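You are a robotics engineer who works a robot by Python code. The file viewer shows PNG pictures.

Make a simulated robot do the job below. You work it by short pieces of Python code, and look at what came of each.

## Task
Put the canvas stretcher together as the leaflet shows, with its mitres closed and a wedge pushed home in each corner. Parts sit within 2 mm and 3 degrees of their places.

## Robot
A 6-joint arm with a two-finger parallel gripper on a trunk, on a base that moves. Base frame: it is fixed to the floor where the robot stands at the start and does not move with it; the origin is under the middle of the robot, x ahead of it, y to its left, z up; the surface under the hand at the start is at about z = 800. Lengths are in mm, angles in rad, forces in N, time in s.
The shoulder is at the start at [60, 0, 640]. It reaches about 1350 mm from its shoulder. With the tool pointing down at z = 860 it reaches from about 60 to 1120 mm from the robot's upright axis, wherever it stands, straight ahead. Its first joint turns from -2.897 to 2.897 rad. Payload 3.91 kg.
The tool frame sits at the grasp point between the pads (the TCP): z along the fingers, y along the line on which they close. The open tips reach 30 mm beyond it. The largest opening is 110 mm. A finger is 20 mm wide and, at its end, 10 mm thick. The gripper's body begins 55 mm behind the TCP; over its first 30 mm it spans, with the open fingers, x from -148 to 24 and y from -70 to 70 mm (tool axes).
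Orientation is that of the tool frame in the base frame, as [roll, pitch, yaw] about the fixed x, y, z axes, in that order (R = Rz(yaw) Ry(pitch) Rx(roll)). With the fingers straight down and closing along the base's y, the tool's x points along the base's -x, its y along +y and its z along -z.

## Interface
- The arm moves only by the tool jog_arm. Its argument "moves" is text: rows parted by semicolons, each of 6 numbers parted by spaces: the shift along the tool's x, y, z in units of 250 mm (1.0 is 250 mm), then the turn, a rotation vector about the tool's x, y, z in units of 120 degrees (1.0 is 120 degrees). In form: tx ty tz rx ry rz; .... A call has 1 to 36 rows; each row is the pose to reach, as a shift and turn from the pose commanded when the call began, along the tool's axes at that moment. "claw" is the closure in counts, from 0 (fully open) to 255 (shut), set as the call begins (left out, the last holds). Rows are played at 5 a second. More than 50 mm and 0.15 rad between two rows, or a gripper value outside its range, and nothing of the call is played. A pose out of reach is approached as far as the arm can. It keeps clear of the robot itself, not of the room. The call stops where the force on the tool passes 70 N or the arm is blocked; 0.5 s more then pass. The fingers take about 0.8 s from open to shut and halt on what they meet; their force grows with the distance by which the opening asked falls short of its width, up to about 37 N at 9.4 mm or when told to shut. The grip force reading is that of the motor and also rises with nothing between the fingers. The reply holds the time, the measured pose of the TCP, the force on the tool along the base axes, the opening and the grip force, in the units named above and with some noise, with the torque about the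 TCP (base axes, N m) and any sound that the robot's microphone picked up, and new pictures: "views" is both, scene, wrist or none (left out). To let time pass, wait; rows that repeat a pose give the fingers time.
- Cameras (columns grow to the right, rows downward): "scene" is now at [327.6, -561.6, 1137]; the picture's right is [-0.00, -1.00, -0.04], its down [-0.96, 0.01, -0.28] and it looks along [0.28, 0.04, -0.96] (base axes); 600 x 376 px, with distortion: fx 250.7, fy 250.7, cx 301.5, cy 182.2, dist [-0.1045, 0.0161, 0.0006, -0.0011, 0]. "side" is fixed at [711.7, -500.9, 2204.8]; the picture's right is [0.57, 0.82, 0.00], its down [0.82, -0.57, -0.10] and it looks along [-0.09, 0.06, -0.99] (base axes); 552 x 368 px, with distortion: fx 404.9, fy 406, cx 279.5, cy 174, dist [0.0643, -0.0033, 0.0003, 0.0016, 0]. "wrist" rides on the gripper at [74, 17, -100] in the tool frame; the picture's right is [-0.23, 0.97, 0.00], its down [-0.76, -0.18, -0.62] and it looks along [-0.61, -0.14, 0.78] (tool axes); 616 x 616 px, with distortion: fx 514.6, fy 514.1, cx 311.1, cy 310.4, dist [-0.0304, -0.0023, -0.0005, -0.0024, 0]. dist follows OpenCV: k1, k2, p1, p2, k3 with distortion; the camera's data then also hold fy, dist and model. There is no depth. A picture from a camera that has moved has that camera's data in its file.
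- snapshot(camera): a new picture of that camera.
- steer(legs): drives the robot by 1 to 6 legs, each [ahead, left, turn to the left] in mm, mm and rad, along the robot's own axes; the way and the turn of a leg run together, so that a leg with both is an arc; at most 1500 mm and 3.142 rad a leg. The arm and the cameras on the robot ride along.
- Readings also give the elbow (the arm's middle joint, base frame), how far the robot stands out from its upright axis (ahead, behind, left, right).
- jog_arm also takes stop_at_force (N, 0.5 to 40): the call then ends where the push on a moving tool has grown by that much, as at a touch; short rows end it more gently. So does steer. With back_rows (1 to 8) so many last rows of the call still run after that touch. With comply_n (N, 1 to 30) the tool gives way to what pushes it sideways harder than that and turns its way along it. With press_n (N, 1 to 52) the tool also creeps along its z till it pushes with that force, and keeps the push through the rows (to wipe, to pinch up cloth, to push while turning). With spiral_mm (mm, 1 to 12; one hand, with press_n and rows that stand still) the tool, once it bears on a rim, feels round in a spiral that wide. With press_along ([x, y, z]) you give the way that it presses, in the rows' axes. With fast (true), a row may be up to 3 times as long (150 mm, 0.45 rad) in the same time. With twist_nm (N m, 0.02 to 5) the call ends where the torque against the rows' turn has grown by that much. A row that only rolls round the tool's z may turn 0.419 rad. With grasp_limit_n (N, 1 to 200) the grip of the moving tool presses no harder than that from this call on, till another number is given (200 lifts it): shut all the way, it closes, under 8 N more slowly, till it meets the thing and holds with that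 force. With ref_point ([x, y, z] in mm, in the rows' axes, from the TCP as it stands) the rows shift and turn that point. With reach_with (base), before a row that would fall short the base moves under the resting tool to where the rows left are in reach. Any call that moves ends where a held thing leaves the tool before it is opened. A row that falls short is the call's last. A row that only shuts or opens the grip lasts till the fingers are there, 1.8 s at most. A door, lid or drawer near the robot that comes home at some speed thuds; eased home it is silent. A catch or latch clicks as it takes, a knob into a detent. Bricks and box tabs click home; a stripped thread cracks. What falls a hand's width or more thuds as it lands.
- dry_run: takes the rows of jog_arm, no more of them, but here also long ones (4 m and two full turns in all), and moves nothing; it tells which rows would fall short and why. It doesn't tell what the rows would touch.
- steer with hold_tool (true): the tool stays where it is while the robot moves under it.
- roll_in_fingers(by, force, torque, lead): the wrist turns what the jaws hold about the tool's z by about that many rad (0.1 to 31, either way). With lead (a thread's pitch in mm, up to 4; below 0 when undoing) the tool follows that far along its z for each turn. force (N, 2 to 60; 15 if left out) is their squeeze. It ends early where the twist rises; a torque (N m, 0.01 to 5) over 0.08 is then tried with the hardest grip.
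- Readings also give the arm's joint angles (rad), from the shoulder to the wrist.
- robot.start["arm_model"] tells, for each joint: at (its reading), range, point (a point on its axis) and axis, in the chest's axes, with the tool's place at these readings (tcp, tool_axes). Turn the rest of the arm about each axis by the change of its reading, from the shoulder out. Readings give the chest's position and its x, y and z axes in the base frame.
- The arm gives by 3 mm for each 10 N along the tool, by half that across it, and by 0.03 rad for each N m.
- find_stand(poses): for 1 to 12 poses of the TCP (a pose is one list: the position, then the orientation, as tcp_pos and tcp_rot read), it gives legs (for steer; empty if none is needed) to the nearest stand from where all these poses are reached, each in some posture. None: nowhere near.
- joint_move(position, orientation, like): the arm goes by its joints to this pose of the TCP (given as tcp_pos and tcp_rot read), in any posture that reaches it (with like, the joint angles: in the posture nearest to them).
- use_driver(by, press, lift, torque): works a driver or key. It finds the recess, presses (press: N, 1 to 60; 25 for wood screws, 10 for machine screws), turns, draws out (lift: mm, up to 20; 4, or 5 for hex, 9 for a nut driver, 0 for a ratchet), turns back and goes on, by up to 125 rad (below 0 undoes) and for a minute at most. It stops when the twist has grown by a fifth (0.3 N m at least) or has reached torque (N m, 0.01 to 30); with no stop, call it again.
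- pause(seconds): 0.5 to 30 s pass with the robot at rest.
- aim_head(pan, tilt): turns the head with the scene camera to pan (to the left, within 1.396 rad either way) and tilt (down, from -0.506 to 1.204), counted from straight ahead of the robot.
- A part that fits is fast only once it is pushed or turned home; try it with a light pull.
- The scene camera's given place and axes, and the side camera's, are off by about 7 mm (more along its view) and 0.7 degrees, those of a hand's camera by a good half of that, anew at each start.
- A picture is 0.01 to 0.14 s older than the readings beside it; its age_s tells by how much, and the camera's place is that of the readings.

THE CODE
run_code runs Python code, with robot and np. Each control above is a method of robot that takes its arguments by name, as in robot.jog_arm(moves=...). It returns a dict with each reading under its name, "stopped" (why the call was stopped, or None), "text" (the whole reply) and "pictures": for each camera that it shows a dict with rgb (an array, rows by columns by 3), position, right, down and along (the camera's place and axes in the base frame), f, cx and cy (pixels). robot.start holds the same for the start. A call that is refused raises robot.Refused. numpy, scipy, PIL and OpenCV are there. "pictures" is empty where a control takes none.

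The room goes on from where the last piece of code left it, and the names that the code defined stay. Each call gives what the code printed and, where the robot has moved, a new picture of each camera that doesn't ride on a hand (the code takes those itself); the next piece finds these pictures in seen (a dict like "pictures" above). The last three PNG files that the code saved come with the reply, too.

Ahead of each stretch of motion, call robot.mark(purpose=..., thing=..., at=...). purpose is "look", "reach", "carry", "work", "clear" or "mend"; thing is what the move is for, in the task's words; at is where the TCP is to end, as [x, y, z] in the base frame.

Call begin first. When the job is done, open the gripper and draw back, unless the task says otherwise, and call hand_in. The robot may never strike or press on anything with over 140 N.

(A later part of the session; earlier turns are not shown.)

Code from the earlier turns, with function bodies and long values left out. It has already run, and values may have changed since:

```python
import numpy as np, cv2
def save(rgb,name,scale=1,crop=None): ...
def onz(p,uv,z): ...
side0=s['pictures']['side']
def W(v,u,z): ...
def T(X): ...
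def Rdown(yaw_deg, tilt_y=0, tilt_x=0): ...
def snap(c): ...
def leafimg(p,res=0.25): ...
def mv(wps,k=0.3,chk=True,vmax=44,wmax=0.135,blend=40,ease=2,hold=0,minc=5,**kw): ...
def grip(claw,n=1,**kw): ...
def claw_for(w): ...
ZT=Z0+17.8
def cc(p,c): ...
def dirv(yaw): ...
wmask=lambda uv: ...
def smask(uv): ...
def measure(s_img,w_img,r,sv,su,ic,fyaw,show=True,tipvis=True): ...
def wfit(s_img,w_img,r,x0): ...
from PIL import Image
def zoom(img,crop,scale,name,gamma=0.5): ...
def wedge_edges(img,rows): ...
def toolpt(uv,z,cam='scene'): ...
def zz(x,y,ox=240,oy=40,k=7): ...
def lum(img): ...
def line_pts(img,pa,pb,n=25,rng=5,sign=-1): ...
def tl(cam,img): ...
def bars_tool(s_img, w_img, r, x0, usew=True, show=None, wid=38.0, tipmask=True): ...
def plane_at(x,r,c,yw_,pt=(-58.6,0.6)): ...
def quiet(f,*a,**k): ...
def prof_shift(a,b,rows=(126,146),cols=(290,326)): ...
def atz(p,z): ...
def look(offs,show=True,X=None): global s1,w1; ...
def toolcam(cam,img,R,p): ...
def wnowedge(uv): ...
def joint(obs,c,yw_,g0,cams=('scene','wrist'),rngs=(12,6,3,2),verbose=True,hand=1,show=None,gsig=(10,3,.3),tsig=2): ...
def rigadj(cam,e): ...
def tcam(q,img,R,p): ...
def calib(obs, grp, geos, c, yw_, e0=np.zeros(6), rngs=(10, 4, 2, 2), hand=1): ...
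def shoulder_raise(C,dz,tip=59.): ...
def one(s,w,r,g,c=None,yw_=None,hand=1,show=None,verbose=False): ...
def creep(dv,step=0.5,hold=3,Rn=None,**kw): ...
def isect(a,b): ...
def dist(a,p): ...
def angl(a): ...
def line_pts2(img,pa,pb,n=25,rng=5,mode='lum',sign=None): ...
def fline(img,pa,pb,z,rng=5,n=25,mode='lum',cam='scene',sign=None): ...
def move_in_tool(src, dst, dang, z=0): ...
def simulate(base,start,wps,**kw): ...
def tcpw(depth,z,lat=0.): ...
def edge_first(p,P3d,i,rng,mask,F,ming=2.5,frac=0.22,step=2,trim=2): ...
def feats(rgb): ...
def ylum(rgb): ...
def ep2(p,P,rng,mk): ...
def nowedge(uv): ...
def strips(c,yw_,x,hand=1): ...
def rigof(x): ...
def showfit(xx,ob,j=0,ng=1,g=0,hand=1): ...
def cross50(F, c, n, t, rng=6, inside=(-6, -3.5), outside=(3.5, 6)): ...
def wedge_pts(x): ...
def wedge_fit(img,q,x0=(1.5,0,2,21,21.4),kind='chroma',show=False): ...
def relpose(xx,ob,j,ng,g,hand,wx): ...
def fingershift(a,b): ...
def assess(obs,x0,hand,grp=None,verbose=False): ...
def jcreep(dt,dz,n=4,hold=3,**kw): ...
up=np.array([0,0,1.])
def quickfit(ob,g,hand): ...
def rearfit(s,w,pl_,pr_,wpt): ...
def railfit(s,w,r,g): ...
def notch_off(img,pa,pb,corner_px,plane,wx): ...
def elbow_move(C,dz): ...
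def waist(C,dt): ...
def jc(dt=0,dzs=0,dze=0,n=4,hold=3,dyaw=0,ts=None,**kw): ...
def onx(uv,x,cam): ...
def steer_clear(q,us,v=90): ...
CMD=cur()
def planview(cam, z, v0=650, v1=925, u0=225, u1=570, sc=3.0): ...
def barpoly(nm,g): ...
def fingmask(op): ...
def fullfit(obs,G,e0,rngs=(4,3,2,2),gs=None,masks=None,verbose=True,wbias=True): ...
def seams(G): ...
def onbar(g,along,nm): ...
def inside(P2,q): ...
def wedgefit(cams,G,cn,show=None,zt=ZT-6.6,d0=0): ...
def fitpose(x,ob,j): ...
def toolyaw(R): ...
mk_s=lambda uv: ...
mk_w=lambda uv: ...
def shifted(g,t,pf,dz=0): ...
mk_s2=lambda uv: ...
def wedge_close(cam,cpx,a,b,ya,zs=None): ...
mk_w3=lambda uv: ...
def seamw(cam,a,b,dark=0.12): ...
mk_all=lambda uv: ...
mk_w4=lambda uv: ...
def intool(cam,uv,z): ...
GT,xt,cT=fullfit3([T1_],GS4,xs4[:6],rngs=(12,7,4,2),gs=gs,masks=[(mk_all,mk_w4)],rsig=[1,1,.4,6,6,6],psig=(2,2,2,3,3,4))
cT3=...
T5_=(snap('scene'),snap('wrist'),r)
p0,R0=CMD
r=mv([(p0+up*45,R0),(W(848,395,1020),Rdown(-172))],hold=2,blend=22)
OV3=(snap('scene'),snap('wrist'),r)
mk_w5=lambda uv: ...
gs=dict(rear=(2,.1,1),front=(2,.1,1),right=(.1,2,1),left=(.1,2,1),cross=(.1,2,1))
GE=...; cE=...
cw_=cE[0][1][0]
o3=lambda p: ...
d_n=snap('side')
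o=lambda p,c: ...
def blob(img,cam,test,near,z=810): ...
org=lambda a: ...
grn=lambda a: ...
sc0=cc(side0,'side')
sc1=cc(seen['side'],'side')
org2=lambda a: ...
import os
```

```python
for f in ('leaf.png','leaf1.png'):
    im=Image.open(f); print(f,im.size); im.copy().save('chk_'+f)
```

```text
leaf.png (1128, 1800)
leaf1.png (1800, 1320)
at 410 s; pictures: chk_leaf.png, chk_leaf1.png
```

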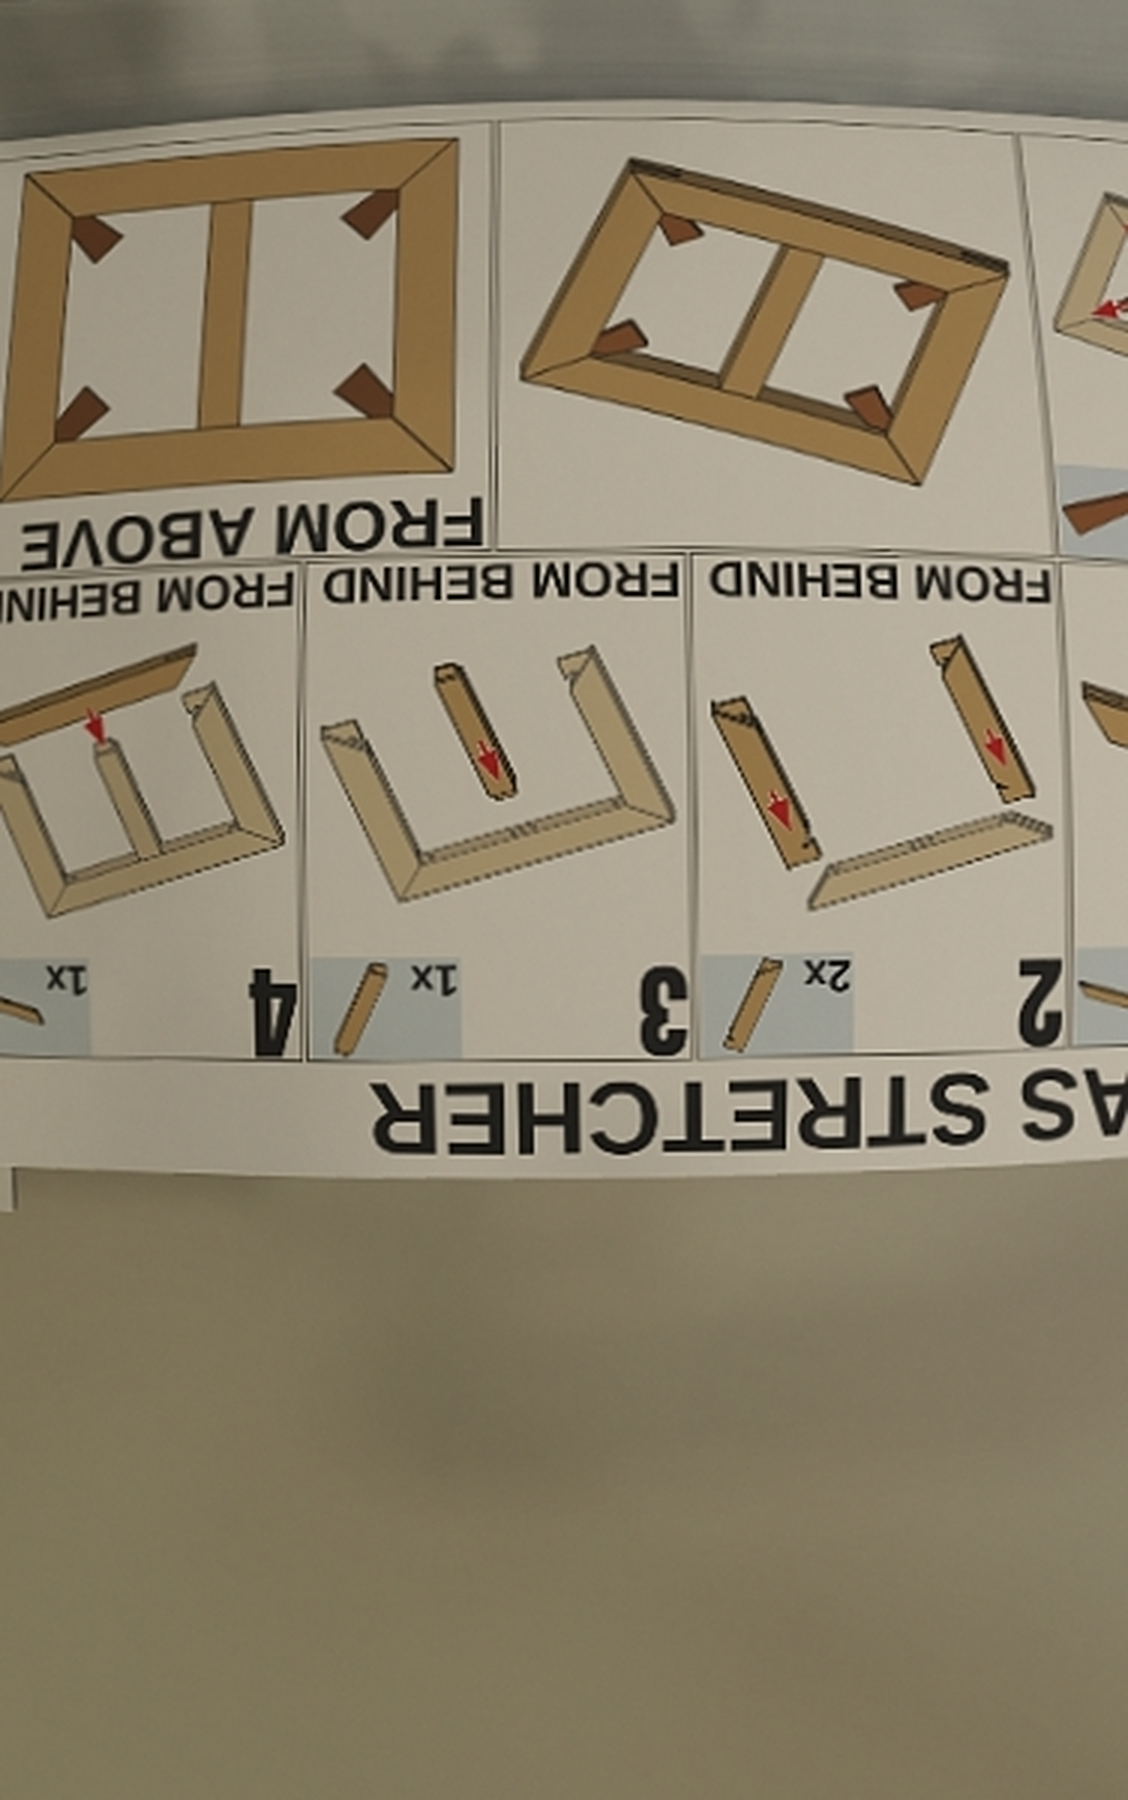

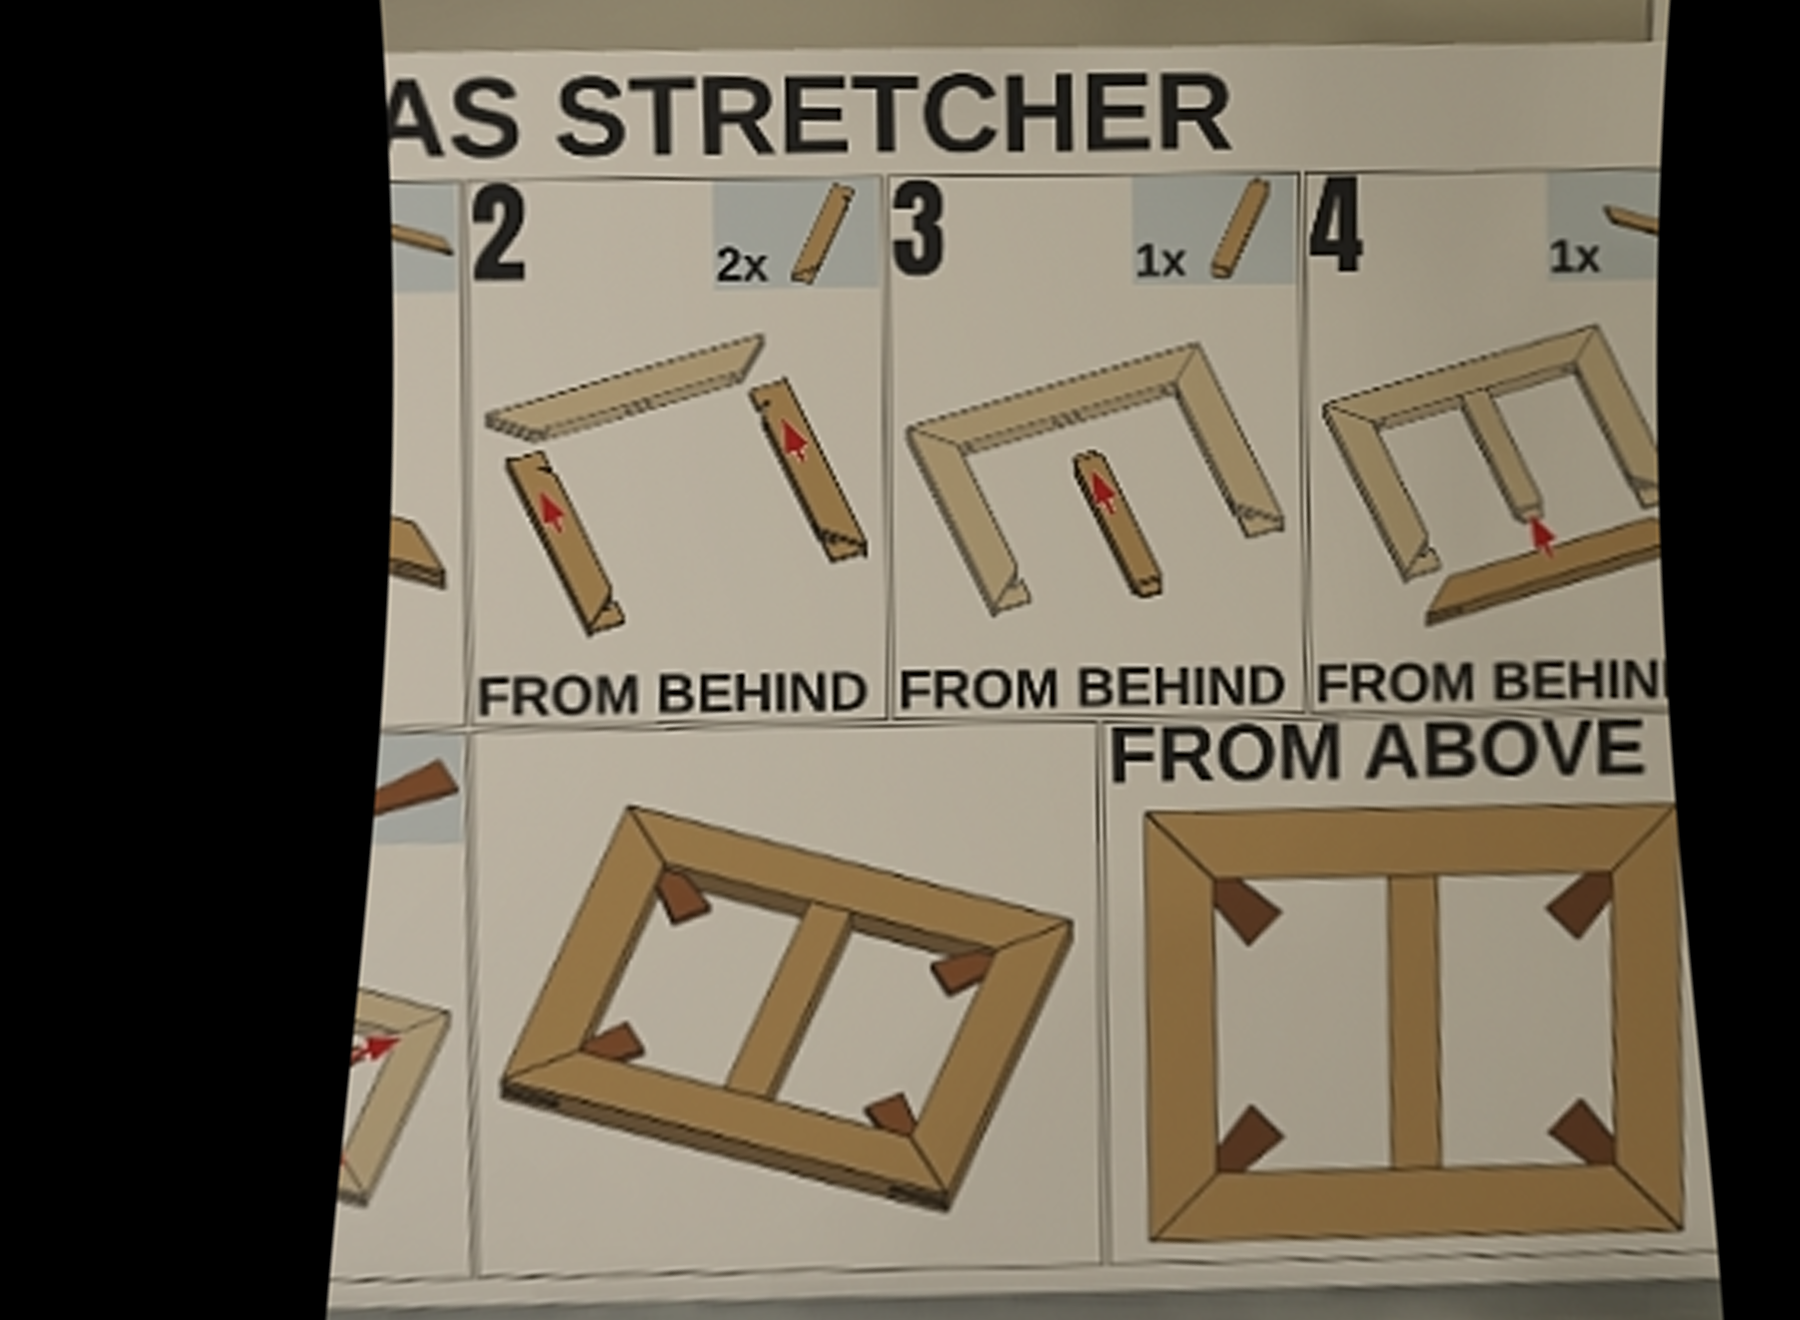

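Request:
hand_in()

```text
Handed in.
```

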